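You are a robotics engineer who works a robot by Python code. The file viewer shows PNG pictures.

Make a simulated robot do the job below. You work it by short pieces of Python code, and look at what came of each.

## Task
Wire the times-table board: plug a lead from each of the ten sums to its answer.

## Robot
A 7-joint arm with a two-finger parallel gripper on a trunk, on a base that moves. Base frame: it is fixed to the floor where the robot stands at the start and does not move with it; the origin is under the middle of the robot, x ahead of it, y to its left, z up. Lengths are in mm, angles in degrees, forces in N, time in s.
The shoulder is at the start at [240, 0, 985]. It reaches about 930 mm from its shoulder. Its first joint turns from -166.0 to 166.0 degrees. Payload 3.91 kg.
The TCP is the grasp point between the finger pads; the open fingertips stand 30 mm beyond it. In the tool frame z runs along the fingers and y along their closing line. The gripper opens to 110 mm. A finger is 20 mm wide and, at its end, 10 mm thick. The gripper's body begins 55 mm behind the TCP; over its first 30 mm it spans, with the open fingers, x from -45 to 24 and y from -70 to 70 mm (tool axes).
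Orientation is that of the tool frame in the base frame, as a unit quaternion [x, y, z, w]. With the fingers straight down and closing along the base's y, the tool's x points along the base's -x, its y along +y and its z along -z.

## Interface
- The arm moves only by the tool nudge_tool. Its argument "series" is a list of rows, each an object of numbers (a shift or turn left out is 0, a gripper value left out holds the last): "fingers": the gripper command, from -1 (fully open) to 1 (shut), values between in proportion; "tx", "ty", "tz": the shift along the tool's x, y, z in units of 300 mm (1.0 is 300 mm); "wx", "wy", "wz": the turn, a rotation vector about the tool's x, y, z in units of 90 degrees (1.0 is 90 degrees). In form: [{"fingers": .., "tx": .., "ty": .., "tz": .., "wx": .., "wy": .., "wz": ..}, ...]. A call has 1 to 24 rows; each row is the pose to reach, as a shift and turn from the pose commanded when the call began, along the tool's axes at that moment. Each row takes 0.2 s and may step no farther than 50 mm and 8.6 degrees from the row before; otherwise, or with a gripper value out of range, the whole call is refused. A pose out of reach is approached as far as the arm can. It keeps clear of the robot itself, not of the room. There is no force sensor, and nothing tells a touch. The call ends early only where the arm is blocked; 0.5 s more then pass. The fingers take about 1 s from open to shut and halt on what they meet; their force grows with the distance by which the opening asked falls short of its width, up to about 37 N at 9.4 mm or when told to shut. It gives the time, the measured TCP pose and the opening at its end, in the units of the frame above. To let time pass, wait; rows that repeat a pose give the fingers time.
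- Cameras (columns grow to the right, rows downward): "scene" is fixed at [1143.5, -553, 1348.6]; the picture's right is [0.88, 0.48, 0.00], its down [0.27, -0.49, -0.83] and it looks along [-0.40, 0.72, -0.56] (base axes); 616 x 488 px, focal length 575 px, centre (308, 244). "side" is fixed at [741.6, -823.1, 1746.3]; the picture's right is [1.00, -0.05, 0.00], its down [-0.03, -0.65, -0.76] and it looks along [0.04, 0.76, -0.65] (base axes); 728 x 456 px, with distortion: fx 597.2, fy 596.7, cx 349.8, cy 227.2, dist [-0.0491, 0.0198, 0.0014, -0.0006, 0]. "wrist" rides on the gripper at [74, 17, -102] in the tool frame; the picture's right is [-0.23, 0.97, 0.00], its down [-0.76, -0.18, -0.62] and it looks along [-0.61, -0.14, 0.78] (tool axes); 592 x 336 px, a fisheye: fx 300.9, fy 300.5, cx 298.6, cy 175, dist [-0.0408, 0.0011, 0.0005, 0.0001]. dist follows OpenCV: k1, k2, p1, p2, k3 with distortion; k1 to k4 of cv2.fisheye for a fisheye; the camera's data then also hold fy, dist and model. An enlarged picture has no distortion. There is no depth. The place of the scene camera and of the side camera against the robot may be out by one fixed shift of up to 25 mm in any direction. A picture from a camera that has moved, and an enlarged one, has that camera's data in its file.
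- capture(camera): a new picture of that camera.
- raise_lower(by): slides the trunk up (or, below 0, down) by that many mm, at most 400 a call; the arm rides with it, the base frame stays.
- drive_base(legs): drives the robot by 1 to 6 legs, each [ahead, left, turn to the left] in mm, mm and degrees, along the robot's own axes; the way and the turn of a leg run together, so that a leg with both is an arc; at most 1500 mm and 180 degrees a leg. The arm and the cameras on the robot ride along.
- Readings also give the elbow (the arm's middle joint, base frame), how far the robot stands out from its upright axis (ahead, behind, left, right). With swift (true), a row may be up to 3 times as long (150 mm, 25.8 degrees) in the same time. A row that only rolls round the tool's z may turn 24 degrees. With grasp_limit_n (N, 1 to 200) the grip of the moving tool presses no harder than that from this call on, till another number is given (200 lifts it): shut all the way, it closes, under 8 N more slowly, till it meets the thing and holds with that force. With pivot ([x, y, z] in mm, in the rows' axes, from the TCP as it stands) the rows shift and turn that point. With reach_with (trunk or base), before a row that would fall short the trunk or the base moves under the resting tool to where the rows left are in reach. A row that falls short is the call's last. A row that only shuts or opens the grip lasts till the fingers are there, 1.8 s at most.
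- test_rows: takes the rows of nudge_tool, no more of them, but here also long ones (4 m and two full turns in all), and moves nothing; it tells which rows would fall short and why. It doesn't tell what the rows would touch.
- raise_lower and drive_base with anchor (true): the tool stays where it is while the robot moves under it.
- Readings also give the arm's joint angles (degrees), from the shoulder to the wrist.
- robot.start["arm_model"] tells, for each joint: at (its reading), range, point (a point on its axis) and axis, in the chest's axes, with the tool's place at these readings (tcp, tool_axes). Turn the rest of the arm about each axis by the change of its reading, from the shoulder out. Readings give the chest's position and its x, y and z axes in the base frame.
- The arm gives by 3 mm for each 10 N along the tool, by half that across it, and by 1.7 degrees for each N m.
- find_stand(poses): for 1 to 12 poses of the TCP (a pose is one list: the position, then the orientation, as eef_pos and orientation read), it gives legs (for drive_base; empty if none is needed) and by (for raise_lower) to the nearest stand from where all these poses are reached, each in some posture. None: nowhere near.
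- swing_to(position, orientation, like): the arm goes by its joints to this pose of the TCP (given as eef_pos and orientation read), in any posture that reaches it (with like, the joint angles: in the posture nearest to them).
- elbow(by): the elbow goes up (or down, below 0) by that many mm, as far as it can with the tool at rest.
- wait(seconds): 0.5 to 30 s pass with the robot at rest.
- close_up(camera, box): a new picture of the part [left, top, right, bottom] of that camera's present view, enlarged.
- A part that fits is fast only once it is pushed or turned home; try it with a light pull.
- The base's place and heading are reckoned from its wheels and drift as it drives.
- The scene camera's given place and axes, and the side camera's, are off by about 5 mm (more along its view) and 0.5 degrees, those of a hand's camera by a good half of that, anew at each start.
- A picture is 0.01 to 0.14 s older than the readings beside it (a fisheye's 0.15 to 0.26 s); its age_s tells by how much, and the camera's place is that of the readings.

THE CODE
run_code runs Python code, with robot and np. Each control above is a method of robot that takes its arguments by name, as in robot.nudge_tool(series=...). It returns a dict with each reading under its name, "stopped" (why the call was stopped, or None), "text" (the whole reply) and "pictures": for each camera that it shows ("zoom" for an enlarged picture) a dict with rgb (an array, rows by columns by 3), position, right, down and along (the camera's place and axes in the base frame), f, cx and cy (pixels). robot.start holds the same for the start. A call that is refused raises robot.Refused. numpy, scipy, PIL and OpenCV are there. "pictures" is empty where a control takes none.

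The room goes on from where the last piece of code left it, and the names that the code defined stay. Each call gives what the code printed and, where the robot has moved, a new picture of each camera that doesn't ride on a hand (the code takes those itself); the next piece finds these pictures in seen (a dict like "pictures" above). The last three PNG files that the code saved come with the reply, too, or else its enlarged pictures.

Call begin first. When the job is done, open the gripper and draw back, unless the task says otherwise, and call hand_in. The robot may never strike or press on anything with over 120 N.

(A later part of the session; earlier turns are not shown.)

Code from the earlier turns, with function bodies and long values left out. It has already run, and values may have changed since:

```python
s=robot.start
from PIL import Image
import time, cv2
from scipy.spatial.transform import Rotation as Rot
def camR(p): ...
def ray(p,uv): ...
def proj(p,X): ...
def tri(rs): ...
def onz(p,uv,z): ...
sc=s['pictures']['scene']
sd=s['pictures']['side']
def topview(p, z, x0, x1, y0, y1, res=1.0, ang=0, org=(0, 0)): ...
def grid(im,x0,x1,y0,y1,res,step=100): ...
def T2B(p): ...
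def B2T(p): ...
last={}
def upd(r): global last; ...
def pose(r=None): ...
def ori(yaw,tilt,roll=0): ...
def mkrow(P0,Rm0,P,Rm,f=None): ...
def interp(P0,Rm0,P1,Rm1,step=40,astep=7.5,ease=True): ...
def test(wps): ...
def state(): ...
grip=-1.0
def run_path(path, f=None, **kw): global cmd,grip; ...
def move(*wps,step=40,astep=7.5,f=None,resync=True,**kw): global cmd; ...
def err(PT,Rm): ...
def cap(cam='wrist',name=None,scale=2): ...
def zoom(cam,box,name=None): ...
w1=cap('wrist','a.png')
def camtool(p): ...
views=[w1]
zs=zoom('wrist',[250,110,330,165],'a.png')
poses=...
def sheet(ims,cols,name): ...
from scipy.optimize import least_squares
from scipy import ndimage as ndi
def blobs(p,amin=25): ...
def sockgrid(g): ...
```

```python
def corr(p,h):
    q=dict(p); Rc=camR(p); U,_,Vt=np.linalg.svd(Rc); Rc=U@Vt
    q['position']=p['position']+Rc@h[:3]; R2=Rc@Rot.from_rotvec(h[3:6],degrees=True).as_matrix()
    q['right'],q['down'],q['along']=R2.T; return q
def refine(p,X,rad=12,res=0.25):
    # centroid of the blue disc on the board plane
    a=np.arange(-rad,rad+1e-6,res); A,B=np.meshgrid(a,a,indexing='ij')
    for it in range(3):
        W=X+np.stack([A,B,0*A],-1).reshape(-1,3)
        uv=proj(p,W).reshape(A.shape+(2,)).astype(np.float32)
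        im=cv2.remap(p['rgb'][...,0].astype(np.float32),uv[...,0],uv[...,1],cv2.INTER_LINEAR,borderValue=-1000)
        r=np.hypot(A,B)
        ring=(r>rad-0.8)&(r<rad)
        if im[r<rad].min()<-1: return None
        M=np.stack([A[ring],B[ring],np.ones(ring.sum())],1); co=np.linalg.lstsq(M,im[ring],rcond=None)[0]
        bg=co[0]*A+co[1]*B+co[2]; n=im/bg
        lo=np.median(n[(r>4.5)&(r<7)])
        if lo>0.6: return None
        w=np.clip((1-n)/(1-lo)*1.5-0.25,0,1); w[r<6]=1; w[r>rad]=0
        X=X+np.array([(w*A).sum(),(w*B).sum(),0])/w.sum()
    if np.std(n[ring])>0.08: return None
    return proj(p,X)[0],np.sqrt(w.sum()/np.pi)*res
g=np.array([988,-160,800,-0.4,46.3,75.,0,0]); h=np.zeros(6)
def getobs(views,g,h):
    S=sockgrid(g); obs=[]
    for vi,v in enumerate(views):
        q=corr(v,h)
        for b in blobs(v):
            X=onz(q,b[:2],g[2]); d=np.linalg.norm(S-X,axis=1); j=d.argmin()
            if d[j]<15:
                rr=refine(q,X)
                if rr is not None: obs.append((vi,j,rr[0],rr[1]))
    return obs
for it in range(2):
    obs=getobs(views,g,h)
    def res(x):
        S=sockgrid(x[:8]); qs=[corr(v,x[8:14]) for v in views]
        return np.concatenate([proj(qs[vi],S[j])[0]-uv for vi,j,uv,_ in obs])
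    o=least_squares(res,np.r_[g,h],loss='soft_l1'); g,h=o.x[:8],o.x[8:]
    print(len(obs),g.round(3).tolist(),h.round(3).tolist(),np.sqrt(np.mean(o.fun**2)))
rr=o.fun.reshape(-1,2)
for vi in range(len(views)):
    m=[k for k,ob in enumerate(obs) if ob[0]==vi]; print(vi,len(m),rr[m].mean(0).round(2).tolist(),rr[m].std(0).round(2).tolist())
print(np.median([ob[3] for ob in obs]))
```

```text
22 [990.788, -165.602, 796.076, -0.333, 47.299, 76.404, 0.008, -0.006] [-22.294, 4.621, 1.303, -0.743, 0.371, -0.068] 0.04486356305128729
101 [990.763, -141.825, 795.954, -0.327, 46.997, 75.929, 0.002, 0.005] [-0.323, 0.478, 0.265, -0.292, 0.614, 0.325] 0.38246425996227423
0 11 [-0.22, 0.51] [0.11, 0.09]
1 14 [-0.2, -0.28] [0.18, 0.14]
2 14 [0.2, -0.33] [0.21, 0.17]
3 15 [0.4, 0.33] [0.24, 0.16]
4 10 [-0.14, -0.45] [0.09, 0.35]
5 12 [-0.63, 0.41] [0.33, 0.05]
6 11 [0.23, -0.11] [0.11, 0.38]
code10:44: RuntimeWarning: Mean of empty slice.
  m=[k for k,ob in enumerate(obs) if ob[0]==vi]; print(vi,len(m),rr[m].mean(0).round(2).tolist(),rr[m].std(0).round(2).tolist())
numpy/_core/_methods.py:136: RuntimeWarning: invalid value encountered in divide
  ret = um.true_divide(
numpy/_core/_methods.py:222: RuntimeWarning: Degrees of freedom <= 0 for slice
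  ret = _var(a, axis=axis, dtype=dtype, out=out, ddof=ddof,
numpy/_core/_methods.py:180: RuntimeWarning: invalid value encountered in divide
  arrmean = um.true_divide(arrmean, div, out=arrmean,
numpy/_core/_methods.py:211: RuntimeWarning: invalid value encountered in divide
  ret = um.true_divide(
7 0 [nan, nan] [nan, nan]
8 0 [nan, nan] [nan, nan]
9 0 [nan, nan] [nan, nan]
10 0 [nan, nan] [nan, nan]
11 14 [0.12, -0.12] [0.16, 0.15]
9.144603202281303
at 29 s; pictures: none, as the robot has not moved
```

```python
for it in range(3):
    obs=getobs(views,g,h)
    o=least_squares(res,np.r_[g,h],loss='soft_l1'); g,h=o.x[:8],o.x[8:]
    print(len(obs),g.round(3).tolist(),h.round(3).tolist(),np.sqrt(np.mean(o.fun**2)))
rr=o.fun.reshape(-1,2)
for vi in range(len(views)):
    m=[k for k,ob in enumerate(obs) if ob[0]==vi]
    if m: print(vi,len(m),rr[m].mean(0).round(2).tolist(),rr[m].std(0).round(2).tolist())
print(sorted(set(ob[1] for ob in obs)))
S=sockgrid(g)
def mark(p,Xs,name,scale=2,col=(255,0,0)):
    im=cv2.resize(p['rgb'],None,fx=scale,fy=scale,interpolation=cv2.INTER_CUBIC)
    for uv in proj(p,Xs):
        if np.isfinite(uv).all() and abs(uv).max()<5000: cv2.drawMarker(im,tuple(int(round(a)) for a in (uv+0.5)*scale-0.5),col,cv2.MARKER_CROSS,10,1)
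    if name: Image.fromarray(im).save(name)
    return im
mark(corr(views[8],h),S,'a.png'); mark(sc,S,'b.png'); mark(sd,S,'c.png');
```

```text
147 [990.154, -139.977, 795.308, -0.428, 47.044, 76.114, -0.002, 0.004] [1.707, -0.111, -0.133, -0.141, 0.474, 0.297] 0.4462741620787744
147 [990.153, -139.977, 795.308, -0.428, 47.044, 76.114, -0.002, 0.004] [1.707, -0.111, -0.132, -0.141, 0.474, 0.297] 0.4463074466535721
147 [990.153, -139.977, 795.308, -0.428, 47.044, 76.114, -0.002, 0.004] [1.707, -0.111, -0.132, -0.141, 0.474, 0.297] 0.44631037585185773
0 11 [0.13, 0.81] [0.08, 0.05]
1 14 [0.06, -0.06] [0.2, 0.06]
2 14 [0.6, -0.17] [0.19, 0.07]
3 15 [0.5, 0.48] [0.22, 0.1]
4 10 [-0.18, -0.39] [0.07, 0.33]
5 12 [-0.69, 0.38] [0.3, 0.05]
6 11 [0.45, -0.17] [0.16, 0.38]
7 15 [-0.26, -0.14] [0.17, 0.1]
8 9 [0.2, -0.08] [0.12, 0.13]
9 9 [0.18, 0.38] [0.2, 0.28]
10 13 [-0.78, -0.38] [0.17, 0.27]
11 14 [-0.3, -0.41] [0.13, 0.06]
[np.int64(1), np.int64(2), np.int64(3), np.int64(4), np.int64(5), np.int64(6), np.int64(7), np.int64(8), np.int64(9), np.int64(11), np.int64(12), np.int64(13), np.int64(14), np.int64(15), np.int64(16), np.int64(17), np.int64(18), np.int64(19)]
at 29 s; pictures: a.png, b.png, c.png
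```

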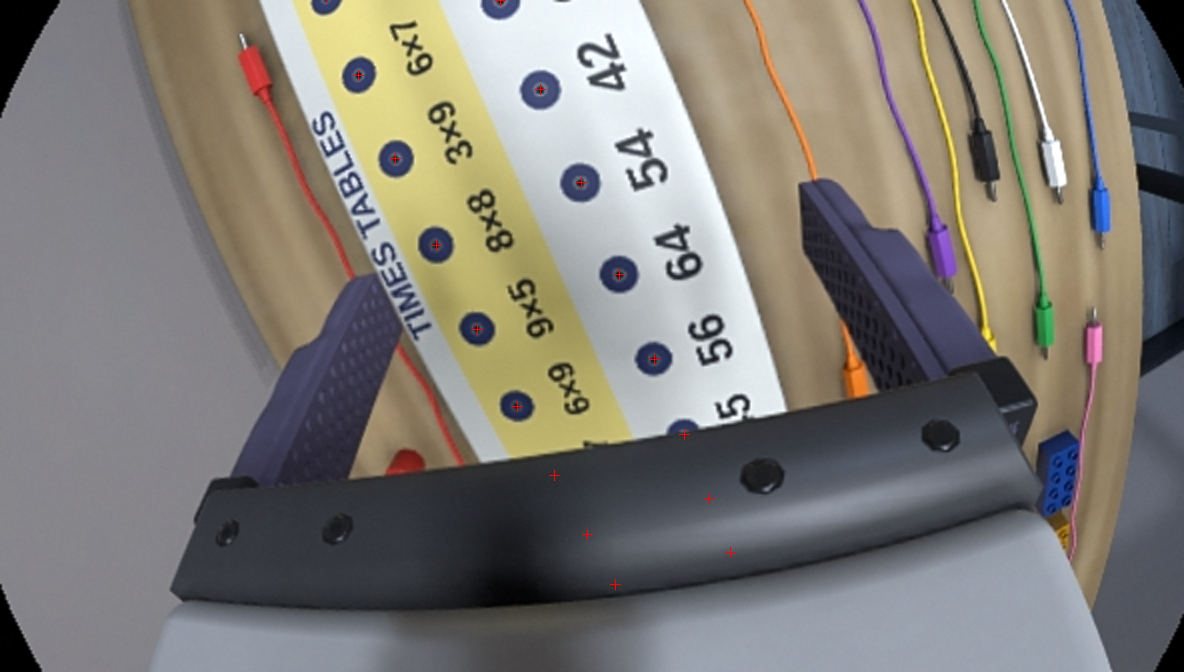

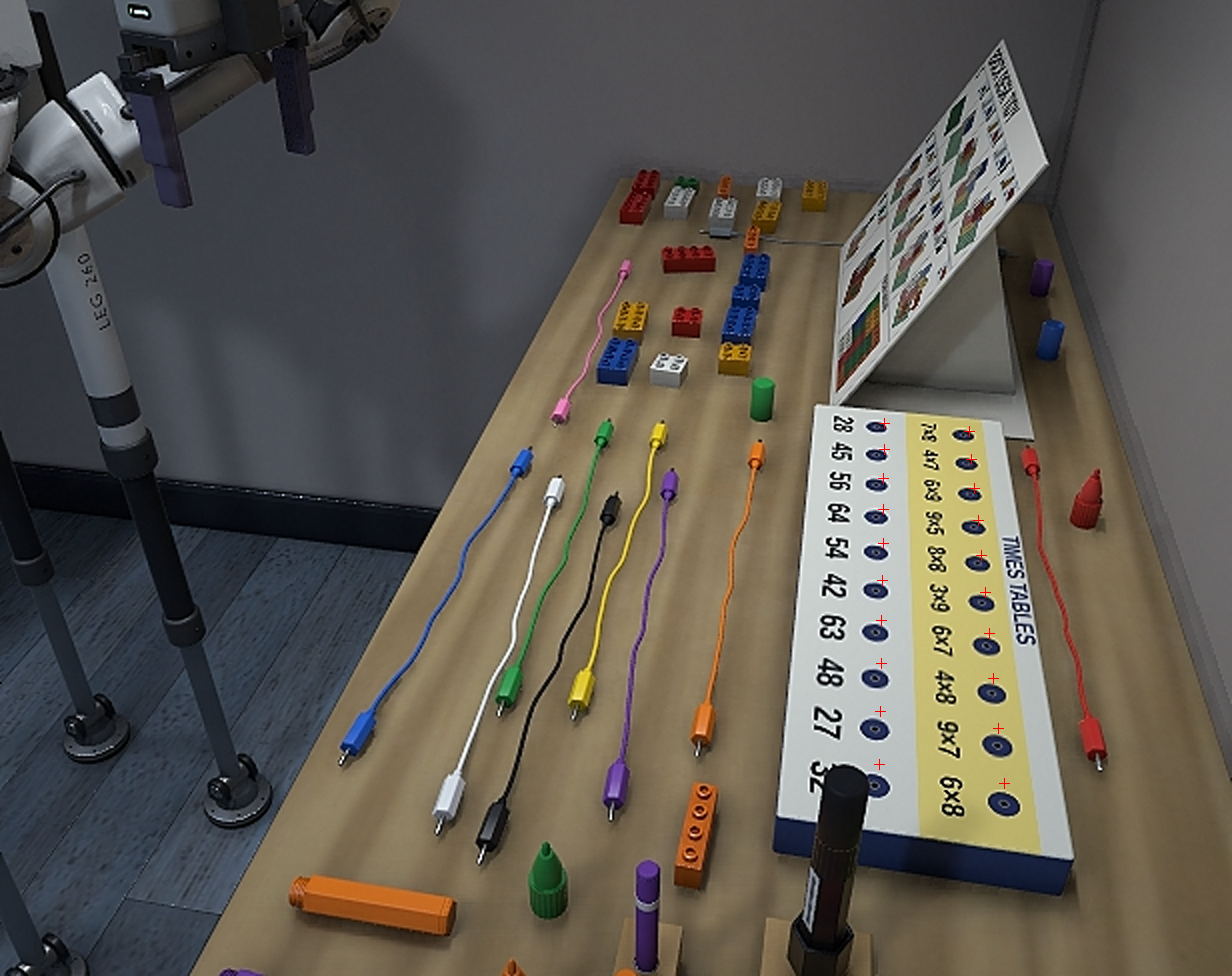

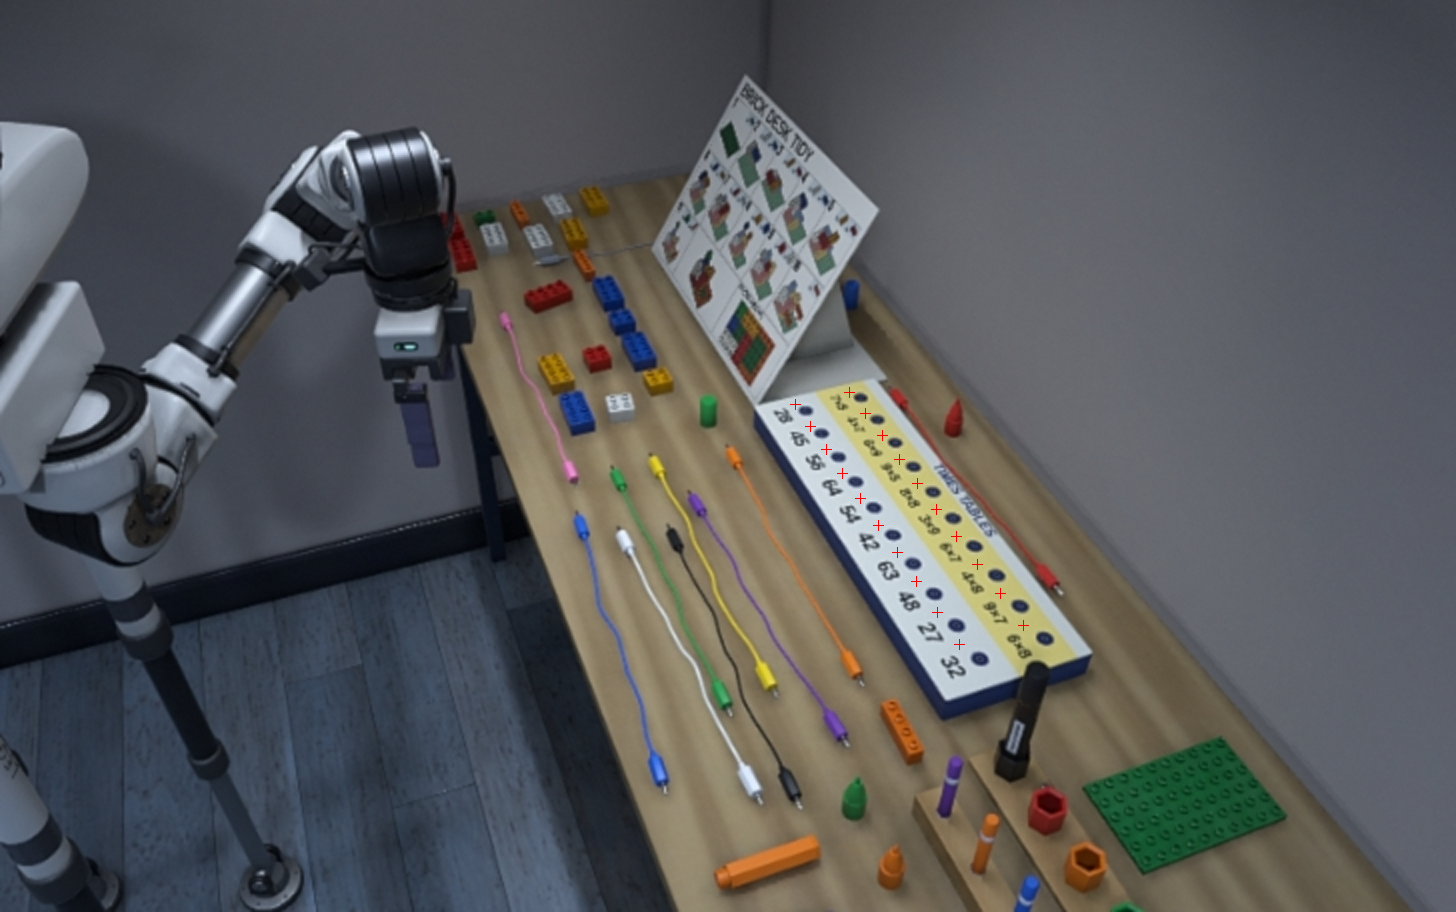

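```python
g[1]-=47.0
for it in range(2):
    obs=getobs(views,g,h)
    o=least_squares(res,np.r_[g,h],loss='soft_l1'); g,h=o.x[:8],o.x[8:]
    print(len(obs),g.round(3).tolist(),h.round(3).tolist(),np.sqrt(np.mean(o.fun**2)))
print(sorted(set(int(ob[1]) for ob in obs)))
S=sockgrid(g)
# fixed cameras: initial hand-picked points (2x picture coordinates)
ini={'scene':(sc,{0:(876,427),4:(875,552),8:(874,729),10:(962,435),14:(977,563),19:(1003,804)}),
     'side':(sd,{0:(805,410),4:(873,508),9:(979,659),10:(860,397),14:(933,492),19:(1044,638)})}
HC={}
for nm,(p,d) in ini.items():
    ob=[(j,(np.array(uv)+0.5)/2-0.5) for j,uv in d.items()]
    for it in range(3):
        f_=lambda x: np.r_[np.concatenate([proj(corr(p,x),S[j])[0]-uv for j,uv in ob])/0.15,x[:3]/25,x[3:]/0.7]
        oo=least_squares(f_,np.zeros(6)); q=corr(p,oo.x)
        print(nm,len(ob),oo.x.round(2).tolist(),np.sqrt(np.mean(oo.fun[:-6]**2))*0.15, B2T(q['position']), q['position']-p['position'])
        ob2=[]
        for j in range(20):
            rr=refine(q,S[j],rad=14)
            if rr is not None: ob2.append((j,rr[0]))
        if len(ob2)>8: ob=ob2
    HC[nm]=oo.x
```

```text
157 [989.764, -187.005, 795.248, -0.431, 47.053, 76.157, -0.002, 0.004] [1.893, 0.007, -0.222, -0.126, 0.444, 0.276] 0.4477406610881107
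157 [989.764, -187.005, 795.247, -0.431, 47.053, 76.156, -0.002, 0.004] [1.893, 0.006, -0.222, -0.126, 0.444, 0.276] 0.44770962707713613
[0, 1, 2, 3, 4, 5, 6, 7, 8, 9, 10, 11, 12, 13, 14, 15, 16, 17, 18, 19]
scene 6 [-2.25, 18.72, -8.5, -0.01, 0.37, 0.45] 0.1125155595158278 [ 920.8 -893.8 1337.9] [  6.4 -16.5 -10.7]
scene 19 [-2.27, 18.53, -9.09, -0.02, 0.35, 0.46] 0.030881926081970247 [ 920.9 -894.1 1338.4] [  6.6 -16.8 -10.2]
scene 19 [-2.27, 18.53, -9.08, -0.02, 0.35, 0.46] 0.030817870640629207 [ 920.9 -894.1 1338.4] [  6.6 -16.8 -10.2]
side 6 [6.1, 15.34, 6.43, -0.12, 0.01, 0.42] 0.15837258991786635 [  458.4 -1017.4  1730.5] [  5.8  -5.4 -15.8]
side 20 [1.39, 20.19, 6.46, 0.05, 0.19, 0.26] 0.03419246360390352 [  452.9 -1018.7  1726.8] [  1.   -8.4 -19.5]
side 20 [1.39, 20.2, 6.46, 0.05, 0.19, 0.26] 0.0342231641418316 [  452.9 -1018.7  1726.8] [  1.   -8.4 -19.5]
at 29 s; pictures: none, as the robot has not moved
```

```python
AM=s['arm_model']
def fk_chest(q):
    Rm=np.eye(3);t=np.zeros(3);pts=[]
    for i in range(7):
        a=np.array(AM['axis'][i]);a/=np.linalg.norm(a);p=np.array(AM['point'][i])
        pts.append(Rm@p+t)
        Ri=Rot.from_rotvec(a*(q[i]-AM['at'][i]),degrees=True).as_matrix()
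        t=Rm@(p-Ri@p)+t; Rm=Rm@Ri
    return Rm@np.array(AM['tcp'])+t, Rm@np.array(AM['tool_axes']).T, np.array(pts)
def fk(q,dz=0):
    C=np.array(last['chest axes']).T; c=np.array(last['chest position'])+[0,0,dz]
    P,Rm,pts=fk_chest(q); return C@P+c,C@Rm,pts@C.T+c
print(fk(last['joint angles'])[0],last['eef_pos'],fk(last['joint angles'])[2][3],last['elbow'])
rng=np.array(AM['range'])
def ik(PT,Rm,q0,q3=None,dz=0):
    P=T2B(PT)
    def f_(q):
        p,r_,_=fk(q,dz); return np.r_[p-P,Rot.from_matrix(r_@Rm.T).as_rotvec(degrees=True)*3,0.01*(q[2]-(q3 if q3 is not None else q0[2]))]
    o=least_squares(f_,np.clip(q0,rng[:,0]+1,rng[:,1]-1),bounds=(rng[:,0],rng[:,1])); return o.x,np.linalg.norm(o.fun[:6]),B2T(fk(o.x,dz)[2][3])
for dz in (0,60):
  for q3 in (100,130):
    print('dz',dz,'q3',q3)
    for nm,P,y,t in [('mid',[800,-150,1000],0,0),('pickR',[700,-400,790],90,-52),('pickR',[880,-330,790],90,-52),('pickL',[700,0,790],-90,-52),('pickL',[880,0,790],-90,-52),('pickF',[750,-100,790],0,-52),('ins',[1050,20,850],0,38),('ins',[970,-400,850],0,38)]:
        q,e,el=ik(P,ori(y,t),np.array([-40,100,q3,95,-100,-90,-45-y]),q3,dz); print('  ',nm,q,round(e,1),el)
ct=[camtool(v) for v in views]
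CTp=np.mean([c[0] for c in ct],0); CTR=Rot.from_matrix([c[1] for c in ct]).mean().as_matrix()
print(CTp,np.std([c[0] for c in ct],0),np.std([Rot.from_matrix(c[1]@CTR.T).as_rotvec(degrees=True) for c in ct],0).round(3).tolist())
```

```text
[961.5 149.9 960.6] [960.7, 152.1, 959.8] [ 646.2  322.2 1128.9] [645.6, 320.4, 1129.5]
dz 0 q3 100
   mid [ -56.2  124.    88.5  121.5 -120.5  -74.1  -61.6] 0.0 [ 606.4  144.6 1286.4]
   pickR [ -62.    21.4  100.5  129.8  -53.5  -78.5 -149.8] 0.0 [500.1  11.1 746.8]
   pickR [ -44.4   71.   100.   102.4 -104.   -42.1 -133.9] 0.0 [677.4 127.9 961.1]
   pickL [ -45.9   94.3  124.3  134.4  -70.2 -115.    -2.9] 0.0 [ 683.4  154.6 1091.3]
   pickL [ -40.1   88.1  113.6  102.7  -60.7 -115.    25.8] 0.0 [ 707.   122.7 1058.3]
   pickF [ -49.5   73.   100.    97.3 -113.8 -114.6  -57.6] 0.0 [660.3 154.  973.2]
   ins [-59.9  89.4 100.   97.3 -59.4 -52.2 -50.1] 0.0 [ 622.5  210.2 1074.1]
   ins [-10.8  89.4 100.   94.1 -50.  -78.4 -91.3] 0.0 [ 770.6  -51.3 1074.4]
dz 0 q3 130
   mid [ -56.2  124.    88.5  121.5 -120.5  -74.1  -61.6] 0.0 [ 606.4  144.6 1286.4]
   pickR [ -48.3   57.2  107.2  129.8  -60.8  -47.2 -172. ] 0.0 [634.2 115.5 880.7]
   pickR [ -33.5   98.5  123.4  102.4 -164.   -19.6  -93.6] 0.0 [ 726.6   89.6 1118.1]
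   pickL [ -39.1  103.2  130.   134.4  -76.  -104.3   -6.3] 0.0 [ 704.5  119.2 1144.4]
   pickL [-30.1 104.2 130.  102.7 -78.  -97.3  18.9] 0.0 [ 731.4   70.3 1150.8]
   pickF [ -35.6  103.3  130.    97.3 -140.2  -87.8  -37.4] 0.0 [ 716.1  101.  1144.8]
   ins [-47.1 116.5 130.   97.3 -70.1 -24.9 -70.3] 0.0 [ 657.6  141.3 1224.4]
   ins [   1.5  115.3  130.    94.2  -70.9  -53.5 -106.6] 0.0 [ 744.5 -119.7 1217.7]
dz 60 q3 100
   mid [ -52.5  124.    98.7  124.1 -115.6  -65.4  -63.5] 0.0 [ 622.6  134.4 1341.2]
   pickR [ -62.    34.6  111.5  124.   -56.5  -59.7 -151.7] 0.0 [531.   72.5 840.7]
   pickR [ -44.9   61.4  100.    97.2  -98.3  -44.7 -128.7] 0.0 [657.6 112.5 966.4]
   pickL [ -45.5   85.8  129.7  128.4  -61.3 -115.    -2.1] 0.0 [ 681.2  152.1 1095.5]
   pickL [ -40.2   78.6  114.1   97.4  -51.2 -115.    27.8] 0.0 [ 699.3  117.5 1058.8]
   pickF [ -49.1   65.7  101.3   92.  -105.  -115.   -53.6] 0.0 [650.5 139.4 989.8]
   ins [-59.9  79.8 100.   94.6 -51.2 -52.4 -48.3] 0.0 [ 619.   204.5 1074.4]
   ins [-10.6  80.3 100.   91.4 -41.3 -78.  -90.3] 0.0 [ 764.6  -53.2 1077.7]
dz 60 q3 130
   mid [ -52.5  124.    98.7  124.1 -115.6  -65.4  -63.5] 0.0 [ 622.6  134.4 1341.2]
   pickR [ -46.8   60.3  116.1  124.   -57.6  -36.  -172. ] 0.0 [643.  117.  952.4]
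   pickR [ -31.9   91.3  126.5   97.2 -164.   -18.8  -87.9] 0.0 [ 732.1   82.1 1131.3]
   pickL [ -45.    86.4  130.   128.4  -61.9 -114.3   -2.5] 0.0 [ 683.4  150.2 1099. ]
   pickL [-30.4  94.3 130.   97.5 -70.4 -98.8  18.3] 0.0 [ 735.9   75.1 1148.8]
   pickF [ -35.5   93.9  130.    92.  -133.1  -87.6  -38.4] 0.0 [ 720.4  103.7 1146.2]
   ins [-47.1 107.6 130.   94.6 -58.4 -26.8 -75.8] 0.0 [ 669.6  154.2 1231.3]
   ins [   1.5  106.7  130.    91.4  -62.5  -54.9 -109.7] 0.0 [ 760.7 -120.7 1226. ]
[  73.2   17.5 -102.5] [0.8 0.7 0.5] [0.074, 0.102, 0.057]
at 29 s; pictures: none, as the robot has not moved
```

```python
def cam(nm,name=None,box=None):
    if box is None: p=cap(nm,name)
    else: p=zoom(nm,box,name)
    q=corr(p,h if nm=='wrist' else HC[nm]); return q
def look(nm,PT,half,name=None):
    # enlarged picture around a table-frame point, half = half width in mm
    p=corr(cap(nm),h if nm=='wrist' else HC[nm]); X=T2B(PT); uv=proj(p,X)[0]
    r=p['f']*half/np.linalg.norm(X-p['position']); H,W=p['rgb'].shape[:2]
    asp=1 if nm=='wrist' else H/W
    b=[max(0,uv[0]-r),max(0,uv[1]-r*asp),min(W,uv[0]+r),min(H,uv[1]+r*asp)]
    z=zoom(nm,b,name)
    if nm=='wrist':
        Rd=camR(p)@camR(corr(cap(nm),np.zeros(6))).T; q=dict(z); q['position']=p['position']
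        q['right'],q['down'],q['along']=(Rd@camR(z)).T; return q
    return corr(z,HC[nm])
def toolpose():
    p=cap('wrist'); Rm=camR(corr(p,np.zeros(6)))@CTR.T; return p['position']-Rm@CTp,Rm
scC=corr(sc,HC['scene']); sdC=corr(sd,HC['side'])
print(B2T(tri([ray(scC,(352,362)),ray(sdC,(425.5,331.5))])[0]))
move(([900,-200,960],ori(30,0)),([860,-300,900],ori(90,-45)),f=0.3); state()
upd(robot.wait(seconds=0.5))
cam('wrist','a.png')
zw=look('wrist',[872,-345,773],40,'b.png')
zs=look('scene',[860,-260,930],160,'c.png')
```

```text
[ 878.9 -337.   764.3]
T pos [ 860.2 -302.   900.3] yaw 89.9 tilt -45.2 yz 0.2 w 38.7 q [-47.3  77.4  87.6 112.5  79.   56.8  30.8] elb [ 675.5  150.3 1003.4] t 33.2
at 34 s; pictures: scene, side, a.png, b.png, c.png
```

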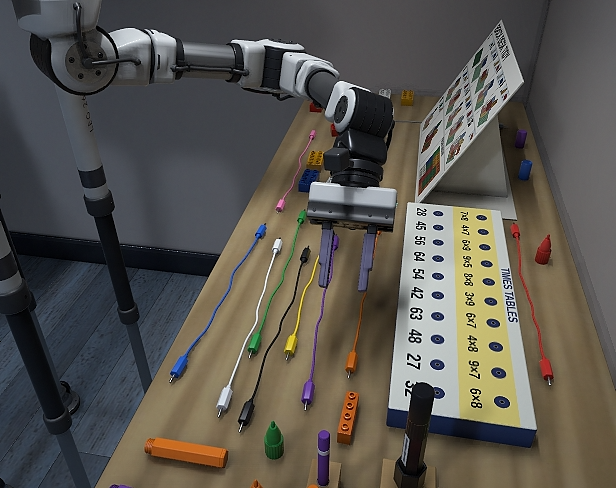

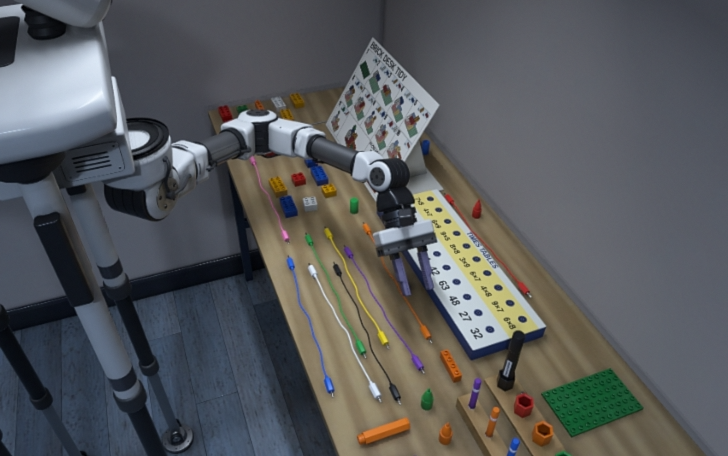

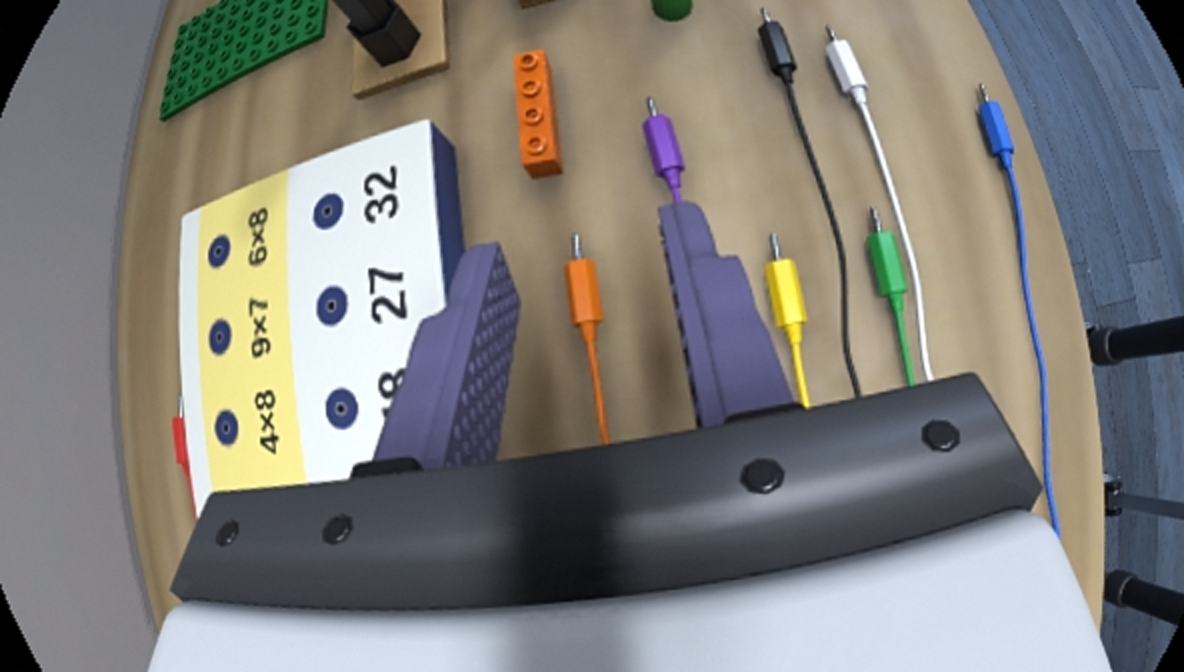

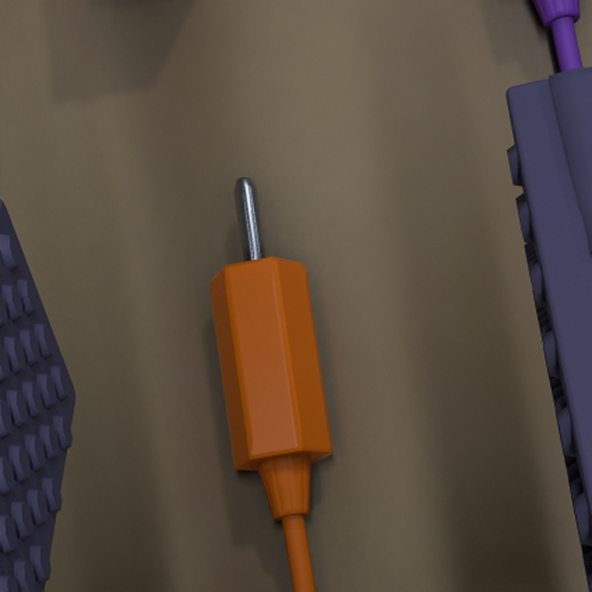

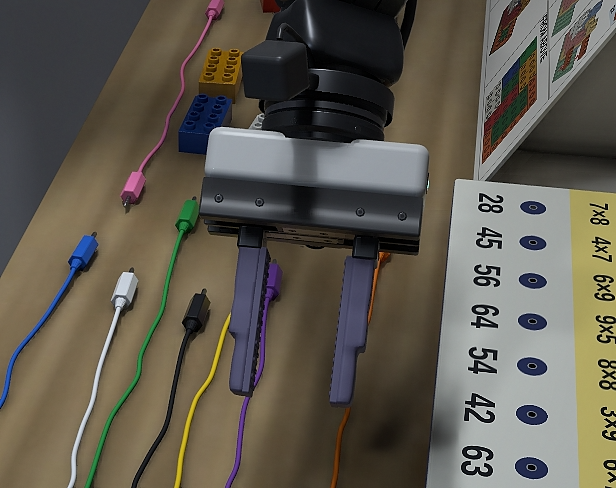

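```python
z2=look('scene',[878,-340,768],45,'a.png')
z3=look('side',[878,-340,768],70,'b.png')
z4=look('scene',[860,-323,879],45,'c.png')
```

```text
at 34 s; pictures: a.png, b.png, c.png
```

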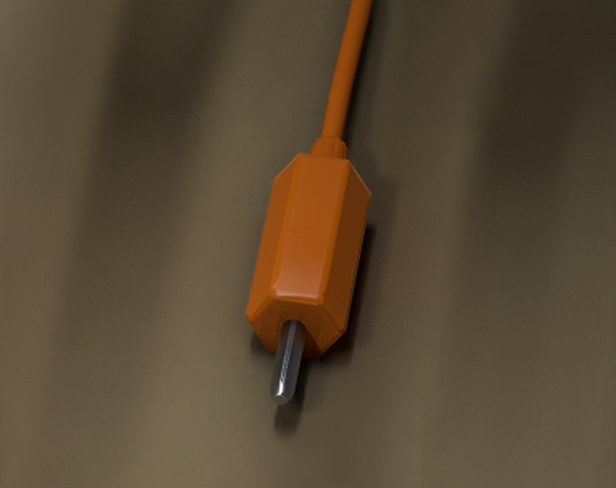

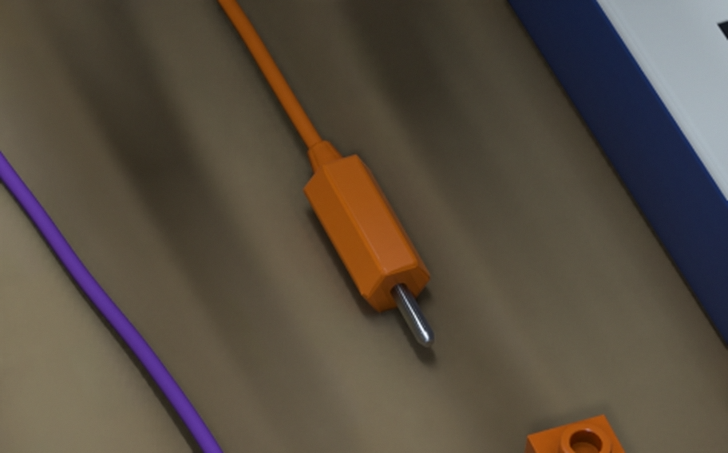

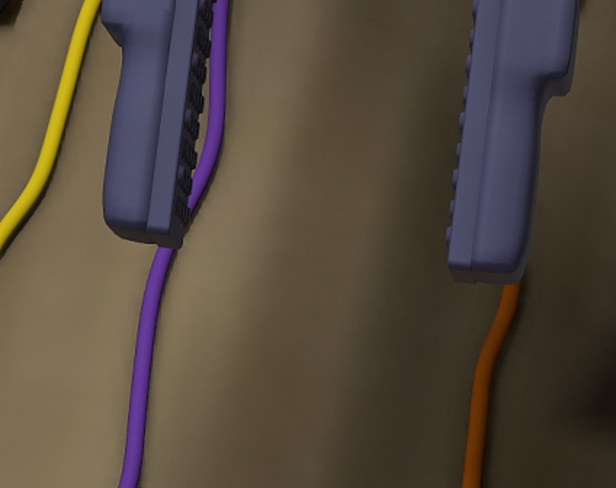

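```python
for nm,a,b,c in [('tip',(244,179),(280,400),(428,343)),('F+',(224,265),(323,300),(419,262)),('F-',(274,257),(271,293),(385,273)),('R+',(248,457),(348,160),(357,155)),('R-',(301,451),(299,153),(323,166)),
  ('midF+',(210,281),(346,331),(431,276)),('midF-',(304,264),(246,317),(362,295)),('midR+',(235,470),(371,195),None),('midR-',(332,456),(273,180),(305,187)),('relief',(292,517),(331,140),(318,145))]:
    X,e=tri([ray(zw,a),ray(z2,b)]+([ray(z3,c)] if c else [])); print(nm,B2T(X),e)
P,Rm=toolpose(); print(B2T(P))
wv=cam('wrist')
for nm,a,b in [('tip -u',(507,87),(168,232)),('tip +u',None,(450,264))]:
    if a: X,e=tri([ray(zw,a),ray(z4,b)]); print(nm,Rm.T@(X-P),e)
X,e=tri([ray(wv,(498/2,243/2)),ray(z4,(449,264))]); print(Rm.T@(X-P),e)
X,e=tri([ray(wv,(520/2,300/2)),ray(z4,(450,281))]); print(Rm.T@(X-P),e)
```

```text
tip [ 877.6 -367.1  764.3] [0.09, 0.36, 0.31]
F+ [ 881.8 -353.5  770.6] [0.24, 0.4, 0.4]
F- [ 874.6 -353.2  770.4] [0.26, 0.41, 0.54]
R+ [ 882.6 -325.8  770.7] [0.24, 0.43, 0.48]
R- [ 875.3 -325.3  770.2] [0.2, 0.54, 0.67]
midF+ [ 885.1 -353.2  764.7] [0.24, 0.48, 0.4]
midF- [ 871.  -352.7  764.6] [0.04, 0.3, 0.27]
midR+ [ 886.  -325.3  764.3] [0.0, 0.0]
midR- [ 872.  -324.9  764.2] [0.3, 0.38, 0.58]
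relief [ 879.  -317.   765.4] [0.15, 0.47, 0.49]
[ 860.9 -301.7  899.7]
tip -u [ 8.3 20.9 31.2] [0.2, 0.2]
[  7.9 -20.3  31.1] [0.03, 0.03]
[-10.4 -19.8  31.5] [0.24, 0.24]
at 34 s; pictures: none, as the robot has not moved
```

```python
ZT=758.4
def fw(w): return float(np.clip(1-w/55,-1,1))
def settle(t=0.5): upd(robot.wait(seconds=t))
def move(*wps,step=40,astep=7.5,f=None,resync=True,**kw):
    global cmd
    if resync: cmd=toolpose()
    path=[];P,Rm=cmd
    for P1,Rm1 in wps:
        P1=T2B(P1); Rm1=Rm if Rm1 is None else Rm1
        path+=interp(P,Rm,P1,Rm1,step,astep);P,Rm=P1,Rm1
    return run_path(path,f,**kw)
def perr(PT,Rm):
    P,R_=toolpose(); return B2T(P)-np.array(PT), B2T(Rot.from_matrix(R_@Rm.T).as_rotvec(degrees=True))
def servo(PT,Rm,tol=0.4,n=3,v=True):
    for i in range(n+1):
        settle(); e,a=perr(PT,Rm)
        if v: print('  servo',e.round(2).tolist(),a.round(2).tolist())
        if (np.linalg.norm(e)<tol and np.linalg.norm(a)<0.4) or i==n: break
        move((PT,Rm),step=10)
    return e
def setgrip(w=None,f=None,**kw):
    global grip
    f=fw(w) if f is None else f
    upd(robot.nudge_tool(series=[dict(fingers=f)],**kw)); grip=f; settle(); return last['width']
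CORNER=np.array([-10.4,0.3,31.3])
def grasp_pose(F,phi,alpha=50,back=15.5,clear=0.8,zs=None):
    d=np.array([np.cos(np.radians(phi)),np.sin(np.radians(phi)),0]); Rm=ori(phi+180,-alpha)
    C=np.array(F,float)-back*d; C[2]=(ZT if zs is None else zs)+clear
    return C-B2T(Rm@CORNER),Rm
Pg,Rg=grasp_pose([878.1,-353.2,764.5],-91.5)
print(Pg)
setgrip(26)
move((Pg+[0,0,25],Rg),step=25); servo(Pg+[0,0,25],Rg); state()
zw=look('wrist',[878,-345,765],35,'a.png')
zs=look('scene',[878,-300,800],110,'b.png')
zd=look('side',[878,-280,810],130,'c.png')
```

```text
[ 879.3 -320.4  787.3]
  servo [0.7, 1.35, 1.33] [0.08, -0.3, 0.37]
  servo [-2.1, -0.31, -1.11] [-0.01, 0.31, -0.22]
  servo [1.83, 0.48, 0.51] [0.1, -0.29, -0.11]
  servo [0.79, 1.02, -0.45] [-0.07, 0.22, 0.49]
T pos [ 878.2 -320.3  809.7] yaw 89.0 tilt -50.0 yz 0.2 w 25.7 q [-45.5  67.4  93.7 103.9  81.2  51.2  42.8] elb [669.2 132.5 943.4] t 39.7
at 40 s; pictures: scene, side, a.png, b.png, c.png
```

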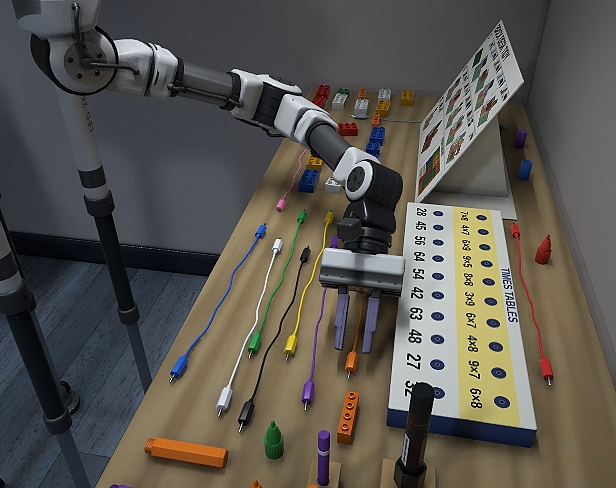

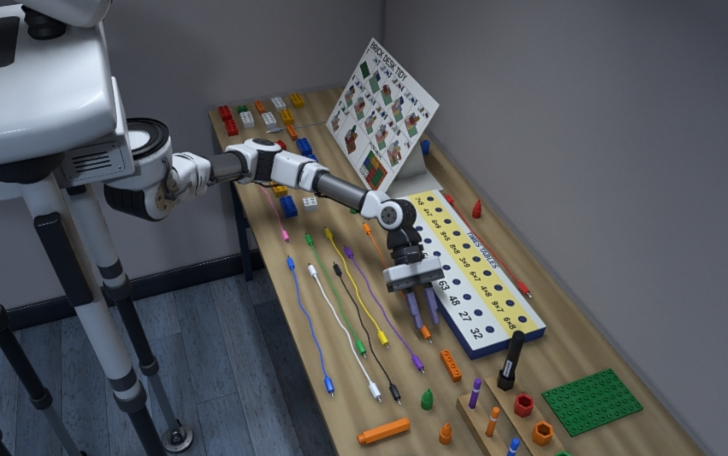

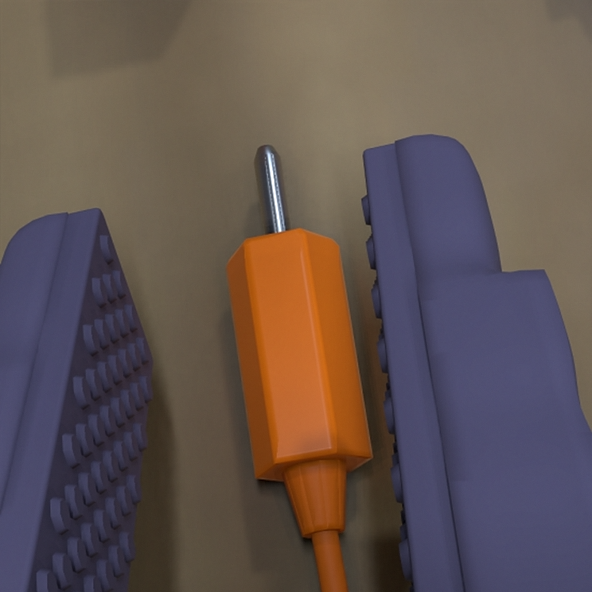

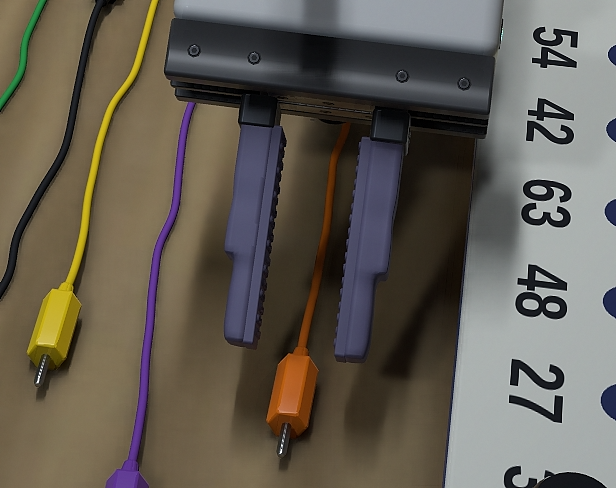

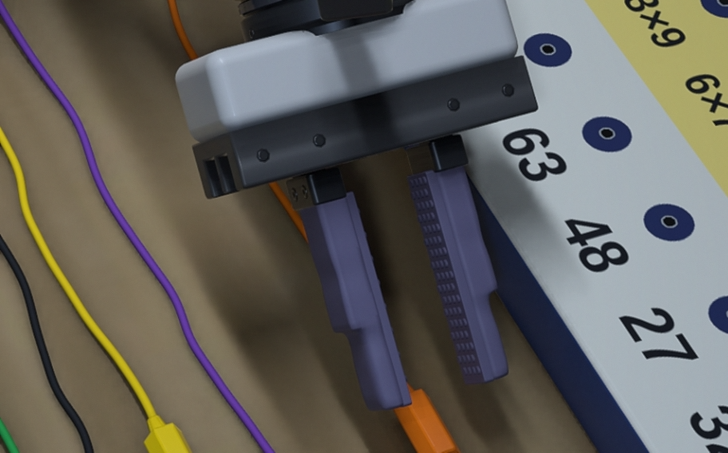

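```python
def pnp(q,sp=1.0,sa=0.15,ret=False):
    # refine wrist camera pose on the visible sockets
    ob=[]
    uvs=proj(q,S)
    for j in range(20):
        if not(5<uvs[j,0]<587 and 5<uvs[j,1]<331): continue
        if np.linalg.norm(S[j]-q['position'])>330: continue
        rr=refine(q,S[j])
        if rr is not None and abs(rr[1]-9.15)<0.5: ob.append((j,rr[0]))
    if not ob: return q,0,None
    f_=lambda x: np.r_[np.concatenate([proj(corr(q,x),S[j])[0]-uv for j,uv in ob])/0.1,x[:3]/sp,x[3:]/sa]
    oo=least_squares(f_,np.zeros(6),loss='soft_l1',f_scale=2)
    return corr(q,oo.x),[j for j,_ in ob],oo
Rh=Rot.from_rotvec(h[3:],degrees=True).as_matrix()
CP=CTp+CTR@h[:3]; CR=CTR@Rh    # true camera in tool frame
def tool_from_cam(q):
    Rm=camR(q)@CR.T; return q['position']-Rm@CP,Rm
move(([900,-300,860],Rg)); settle(1)
def rep(tag):
    q=cam('wrist'); P1,R1=tool_from_cam(q); q2,n,oo=pnp(q); P2,R2=tool_from_cam(q2)
    tip=np.array([0,0,31.])
    print(tag,'cmd',B2T(cmd[0]).round(2).tolist(),'pic',B2T(P1).round(2).tolist(),'pnp',B2T(P2).round(2).tolist(),len(n),'read',B2T(pose()[0]),'ang',B2T(Rot.from_matrix(R2@cmd[1].T).as_rotvec(degrees=True)).round(2).tolist(),last['joint angles'])
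rep('start'); settle(1); rep('wait ')
for d in [(0,0,0),(0,0,0),(1,0,0),(1,0,0),(1,0,0),(-1,0,0),(-1,0,0),(-1,0,0),(0,1,0),(0,1,0),(0,-1,0),(0,-1,0),(0,0,-2),(0,0,-2),(0,0,-2),(0,0,2),(0,0,2)]:
    move((B2T(cmd[0])+d,cmd[1]),resync=False); settle(); rep(str(d))
```

```text
start cmd [900.0, -300.0, 860.0] pic [898.71, -298.28, 860.01] pnp [898.93, -298.89, 859.61] 6 read [ 898.1 -299.1  861.2] ang [0.13, 0.2, 0.15] [-45.8, 71.1, 88.4, 102.6, 75.5, 56.2, 44.2]
wait  cmd [900.0, -300.0, 860.0] pic [898.71, -298.28, 860.01] pnp [898.93, -298.89, 859.6] 6 read [ 898.  -299.   861.2] ang [0.14, 0.2, 0.15] [-45.8, 71.1, 88.4, 102.6, 75.5, 56.2, 44.2]
(0, 0, 0) cmd [900.0, -300.0, 860.0] pic [898.71, -298.28, 860.01] pnp [898.94, -298.89, 859.61] 6 read [ 898.1 -299.1  861.2] ang [0.13, 0.2, 0.15] [-45.8, 71.1, 88.4, 102.6, 75.5, 56.2, 44.2]
(0, 0, 0) cmd [900.0, -300.0, 860.0] pic [898.71, -298.28, 860.01] pnp [898.93, -298.89, 859.62] 6 read [ 898.1 -299.1  861.2] ang [0.14, 0.2, 0.15] [-45.8, 71.1, 88.4, 102.6, 75.5, 56.2, 44.2]
(1, 0, 0) cmd [901.0, -300.0, 860.0] pic [899.98, -299.22, 860.54] pnp [900.11, -299.66, 859.6] 6 read [ 899.8 -299.5  859.5] ang [0.12, 0.21, 0.15] [-45.6, 71.1, 88.3, 102.3, 75.4, 56.2, 44.3]
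(1, 0, 0) cmd [902.0, -300.0, 860.0] pic [899.98, -299.22, 860.54] pnp [900.1, -299.66, 859.6] 6 read [ 899.8 -299.5  859.5] ang [0.12, 0.21, 0.15] [-45.6, 71.1, 88.3, 102.3, 75.4, 56.2, 44.3]
(1, 0, 0) cmd [903.0, -300.0, 860.0] pic [901.14, -301.16, 859.14] pnp [901.29, -300.5, 858.59] 6 read [ 900.7 -301.4  859.5] ang [0.11, 0.23, 0.15] [-45.4, 71.1, 88.3, 102.0, 75.5, 56.2, 44.5]
(-1, 0, 0) cmd [902.0, -300.0, 860.0] pic [899.52, -299.61, 858.02] pnp [900.29, -300.61, 858.46] 6 read [ 900.7 -301.9  859.4] ang [0.08, 0.19, 0.15] [-45.4, 71.1, 88.4, 102.2, 75.5, 56.1, 44.3]
(-1, 0, 0) cmd [901.0, -300.0, 860.0] pic [899.5, -299.81, 859.52] pnp [899.31, -300.77, 858.65] 6 read [ 899.  -299.5  858.2] ang [0.11, 0.24, 0.14] [-45.5, 71.1, 88.5, 102.4, 75.6, 56.0, 44.2]
(-1, 0, 0) cmd [900.0, -300.0, 860.0] pic [899.0, -301.96, 859.92] pnp [898.35, -301.0, 859.62] 6 read [ 898.2 -301.   859.8] ang [0.15, 0.22, 0.15] [-45.6, 71.2, 88.4, 102.7, 75.7, 56.0, 44.0]
(0, 1, 0) cmd [900.0, -299.0, 860.0] pic [897.75, -299.5, 860.86] pnp [898.14, -299.93, 859.61] 6 read [ 897.9 -300.   859.5] ang [0.08, 0.24, 0.14] [-45.7, 71.1, 88.5, 102.8, 75.6, 56.1, 44.0]
(0, 1, 0) cmd [900.0, -298.0, 860.0] pic [897.76, -299.49, 860.86] pnp [898.17, -299.92, 859.61] 6 read [ 897.9 -299.9  859.5] ang [0.08, 0.23, 0.14] [-45.7, 71.1, 88.5, 102.8, 75.6, 56.1, 44.0]
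(0, -1, 0) cmd [900.0, -299.0, 860.0] pic [897.68, -299.39, 860.96] pnp [897.37, -301.06, 859.55] 6 read [ 897.4 -301.6  859.6] ang [0.08, 0.2, 0.12] [-45.7, 71.2, 88.5, 102.9, 75.7, 55.9, 43.8]
(0, -1, 0) cmd [900.0, -300.0, 860.0] pic [896.87, -302.16, 859.56] pnp [897.51, -302.0, 858.68] 6 read [ 896.9 -301.5  859.5] ang [0.09, 0.18, 0.15] [-45.6, 71.1, 88.6, 102.8, 75.8, 55.9, 43.8]
(0, 0, -2) cmd [900.0, -300.0, 858.0] pic [898.02, -300.98, 858.78] pnp [897.54, -301.44, 858.04] 6 read [ 897.1 -301.8  858.3] ang [0.12, 0.24, 0.15] [-45.6, 71.0, 88.6, 102.8, 75.8, 55.9, 43.9]
(0, 0, -2) cmd [900.0, -300.0, 856.0] pic [898.33, -301.2, 857.12] pnp [897.52, -301.46, 855.7] 6 read [ 897.5 -301.7  855.6] ang [0.12, 0.23, 0.16] [-45.7, 70.9, 88.8, 102.7, 75.9, 55.8, 44.1]
(0, 0, -2) cmd [900.0, -300.0, 854.0] pic [897.4, -299.97, 853.93] pnp [897.36, -300.4, 853.7] 6 read [ 897.  -300.9  853.7] ang [0.08, 0.23, 0.14] [-45.8, 70.7, 89.0, 102.7, 76.0, 55.7, 44.3]
(0, 0, 2) cmd [900.0, -300.0, 856.0] pic [895.86, -301.86, 856.65] pnp [897.29, -300.57, 855.73] 6 read [ 896.9 -299.8  857.2] ang [0.15, 0.19, 0.17] [-45.8, 70.8, 88.8, 102.8, 75.9, 55.8, 44.2]
(0, 0, 2) cmd [900.0, -300.0, 858.0] pic [898.18, -300.67, 858.81] pnp [898.3, -300.32, 857.81] 6 read [ 897.4 -301.7  858.2] ang [0.13, 0.22, 0.16] [-45.7, 71.0, 88.6, 102.6, 75.7, 56.0, 44.2]
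at 58 s; pictures: scene, side
```

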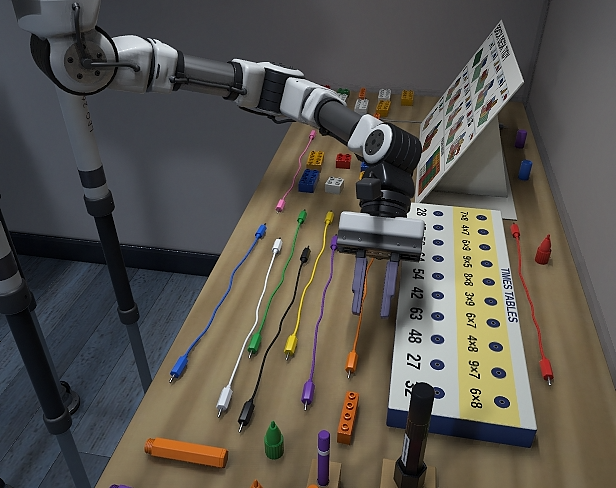

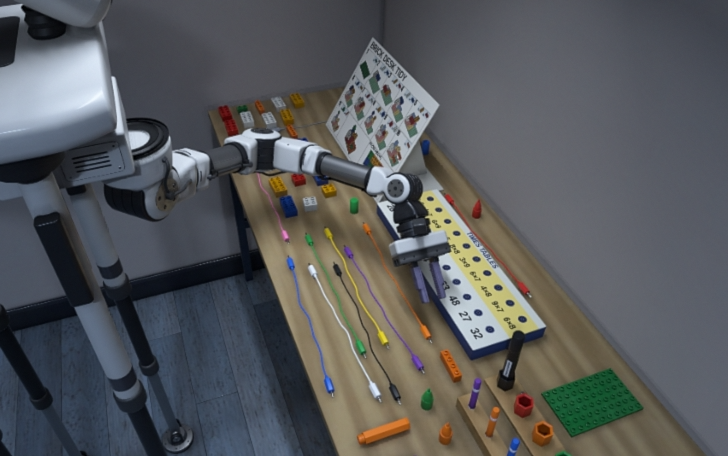

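```python
def truepose():
    q2,n,oo=pnp(cam('wrist')); return tool_from_cam(q2)
def rel(d,rows=1):
    return move((B2T(cmd[0])+d,cmd[1]),resync=False)
def e_(): return (B2T(truepose()[0])-B2T(cmd[0])).round(2).tolist()
print(e_())
for i in range(8):
    rel((0.3,0,0)); settle(); print('0.3',e_())
for i in range(4):
    rel((0,0,8)); settle(); a=e_(); rel((0,0,-8)); settle(); print('updown',a,e_())
for i in range(4):
    P,Rm=cmd; run_path([(P+[0,0,4],Rm),(P,Rm),(P,Rm),(P,Rm)]); settle(); print('one call',e_())
```

```text
[-1.7, -0.33, -0.2]
0.3 [-1.99, -0.32, -0.22]
0.3 [-1.09, -1.1, -0.19]
0.3 [-1.41, -1.09, -0.2]
0.3 [-1.73, -1.11, -0.2]
0.3 [-1.79, -2.06, -0.28]
0.3 [-2.61, -1.72, -0.2]
0.3 [-1.99, -1.58, -0.23]
0.3 [-2.29, -1.57, -0.23]
updown [-2.24, -1.5, -0.97] [-2.32, -1.63, -0.26]
updown [-2.12, -2.55, -0.67] [-1.37, -1.43, 0.19]
updown [-1.34, -1.38, 0.04] [-1.46, -1.44, 0.23]
updown [-1.98, -1.04, 0.66] [-1.92, -2.14, 0.67]
one call [-1.9, -2.05, 0.02]
one call [-1.85, -1.94, -0.54]
one call [-0.61, -0.16, -0.71]
one call [-1.21, -0.33, -0.26]
at 80 s; pictures: scene, side
```

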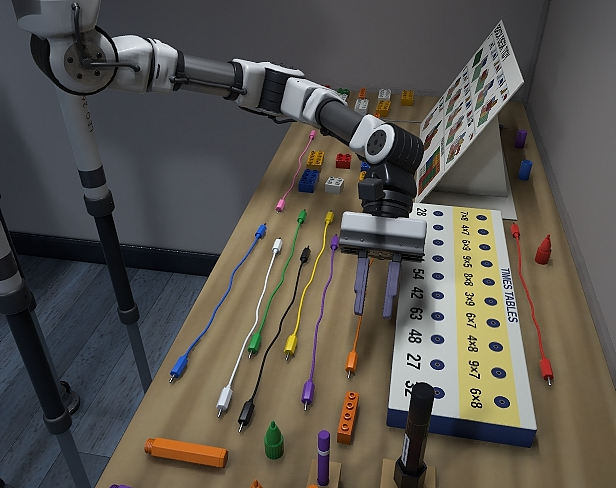

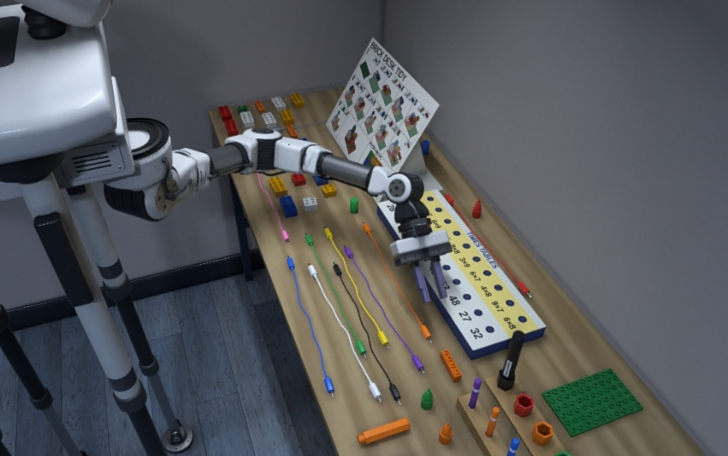

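```python
def truepose():
    q=cam('wrist'); q2,n,oo=pnp(q)
    if n and len(n)>=3: return tool_from_cam(q2)+(len(n),)
    P,Rm=tool_from_cam(q); return (P+pose()[0])/2,Rm,0
def sync(gain=0.5):
    global cmd
    P,Rm,n=truepose()
    cmd=(cmd[0]+gain*(P-cmd[0]),Rot.from_rotvec(gain*Rot.from_matrix(Rm@cmd[1].T).as_rotvec()).as_matrix()@cmd[1]); return P,Rm,n
def go(*wps,**kw): return move(*wps,resync=False,**kw)
def servo(PT,Rm,n=2,v=True):
    for i in range(n):
        settle(); P,R_,k=sync(0.7 if i==0 else 0.4)
        if v: print('  servo',(B2T(P)-PT).round(2).tolist(),B2T(Rot.from_matrix(R_@Rm.T).as_rotvec(degrees=True)).round(2).tolist(),k)
        go((PT,Rm),step=10)
sync(1.0)
go((Pg+[0,0,15],Rg),step=25); servo(Pg+[0,0,15],Rg)
go((Pg,Rg),step=4); settle(); P,Rm,k=truepose(); print(B2T(P)-Pg,k)
zw=look('wrist',[878,-345,765],30,'a.png')
print(setgrip(f=1)); state()
zw=look('wrist',[878,-345,765],30,'b.png')
zs=look('scene',[878,-340,775],45,'c.png')
```

```text
servo [-0.52, -0.58, 0.36] [0.19, -0.29, -0.3] 6
  servo [-0.42, -0.49, 1.55] [0.18, -0.29, -0.31] 6
[-1.2 -1.7 -0.9] 6
12.9
T pos [ 878.1 -322.1  786.4] yaw 88.5 tilt -50.5 yz 0.0 w 12.9 q [-45.5  65.5  95.5 102.2  81.4  50.   45.9] elb [666.5 126.6 929.8] t 85.9
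at 86 s; pictures: scene, side, a.png, b.png, c.png
```

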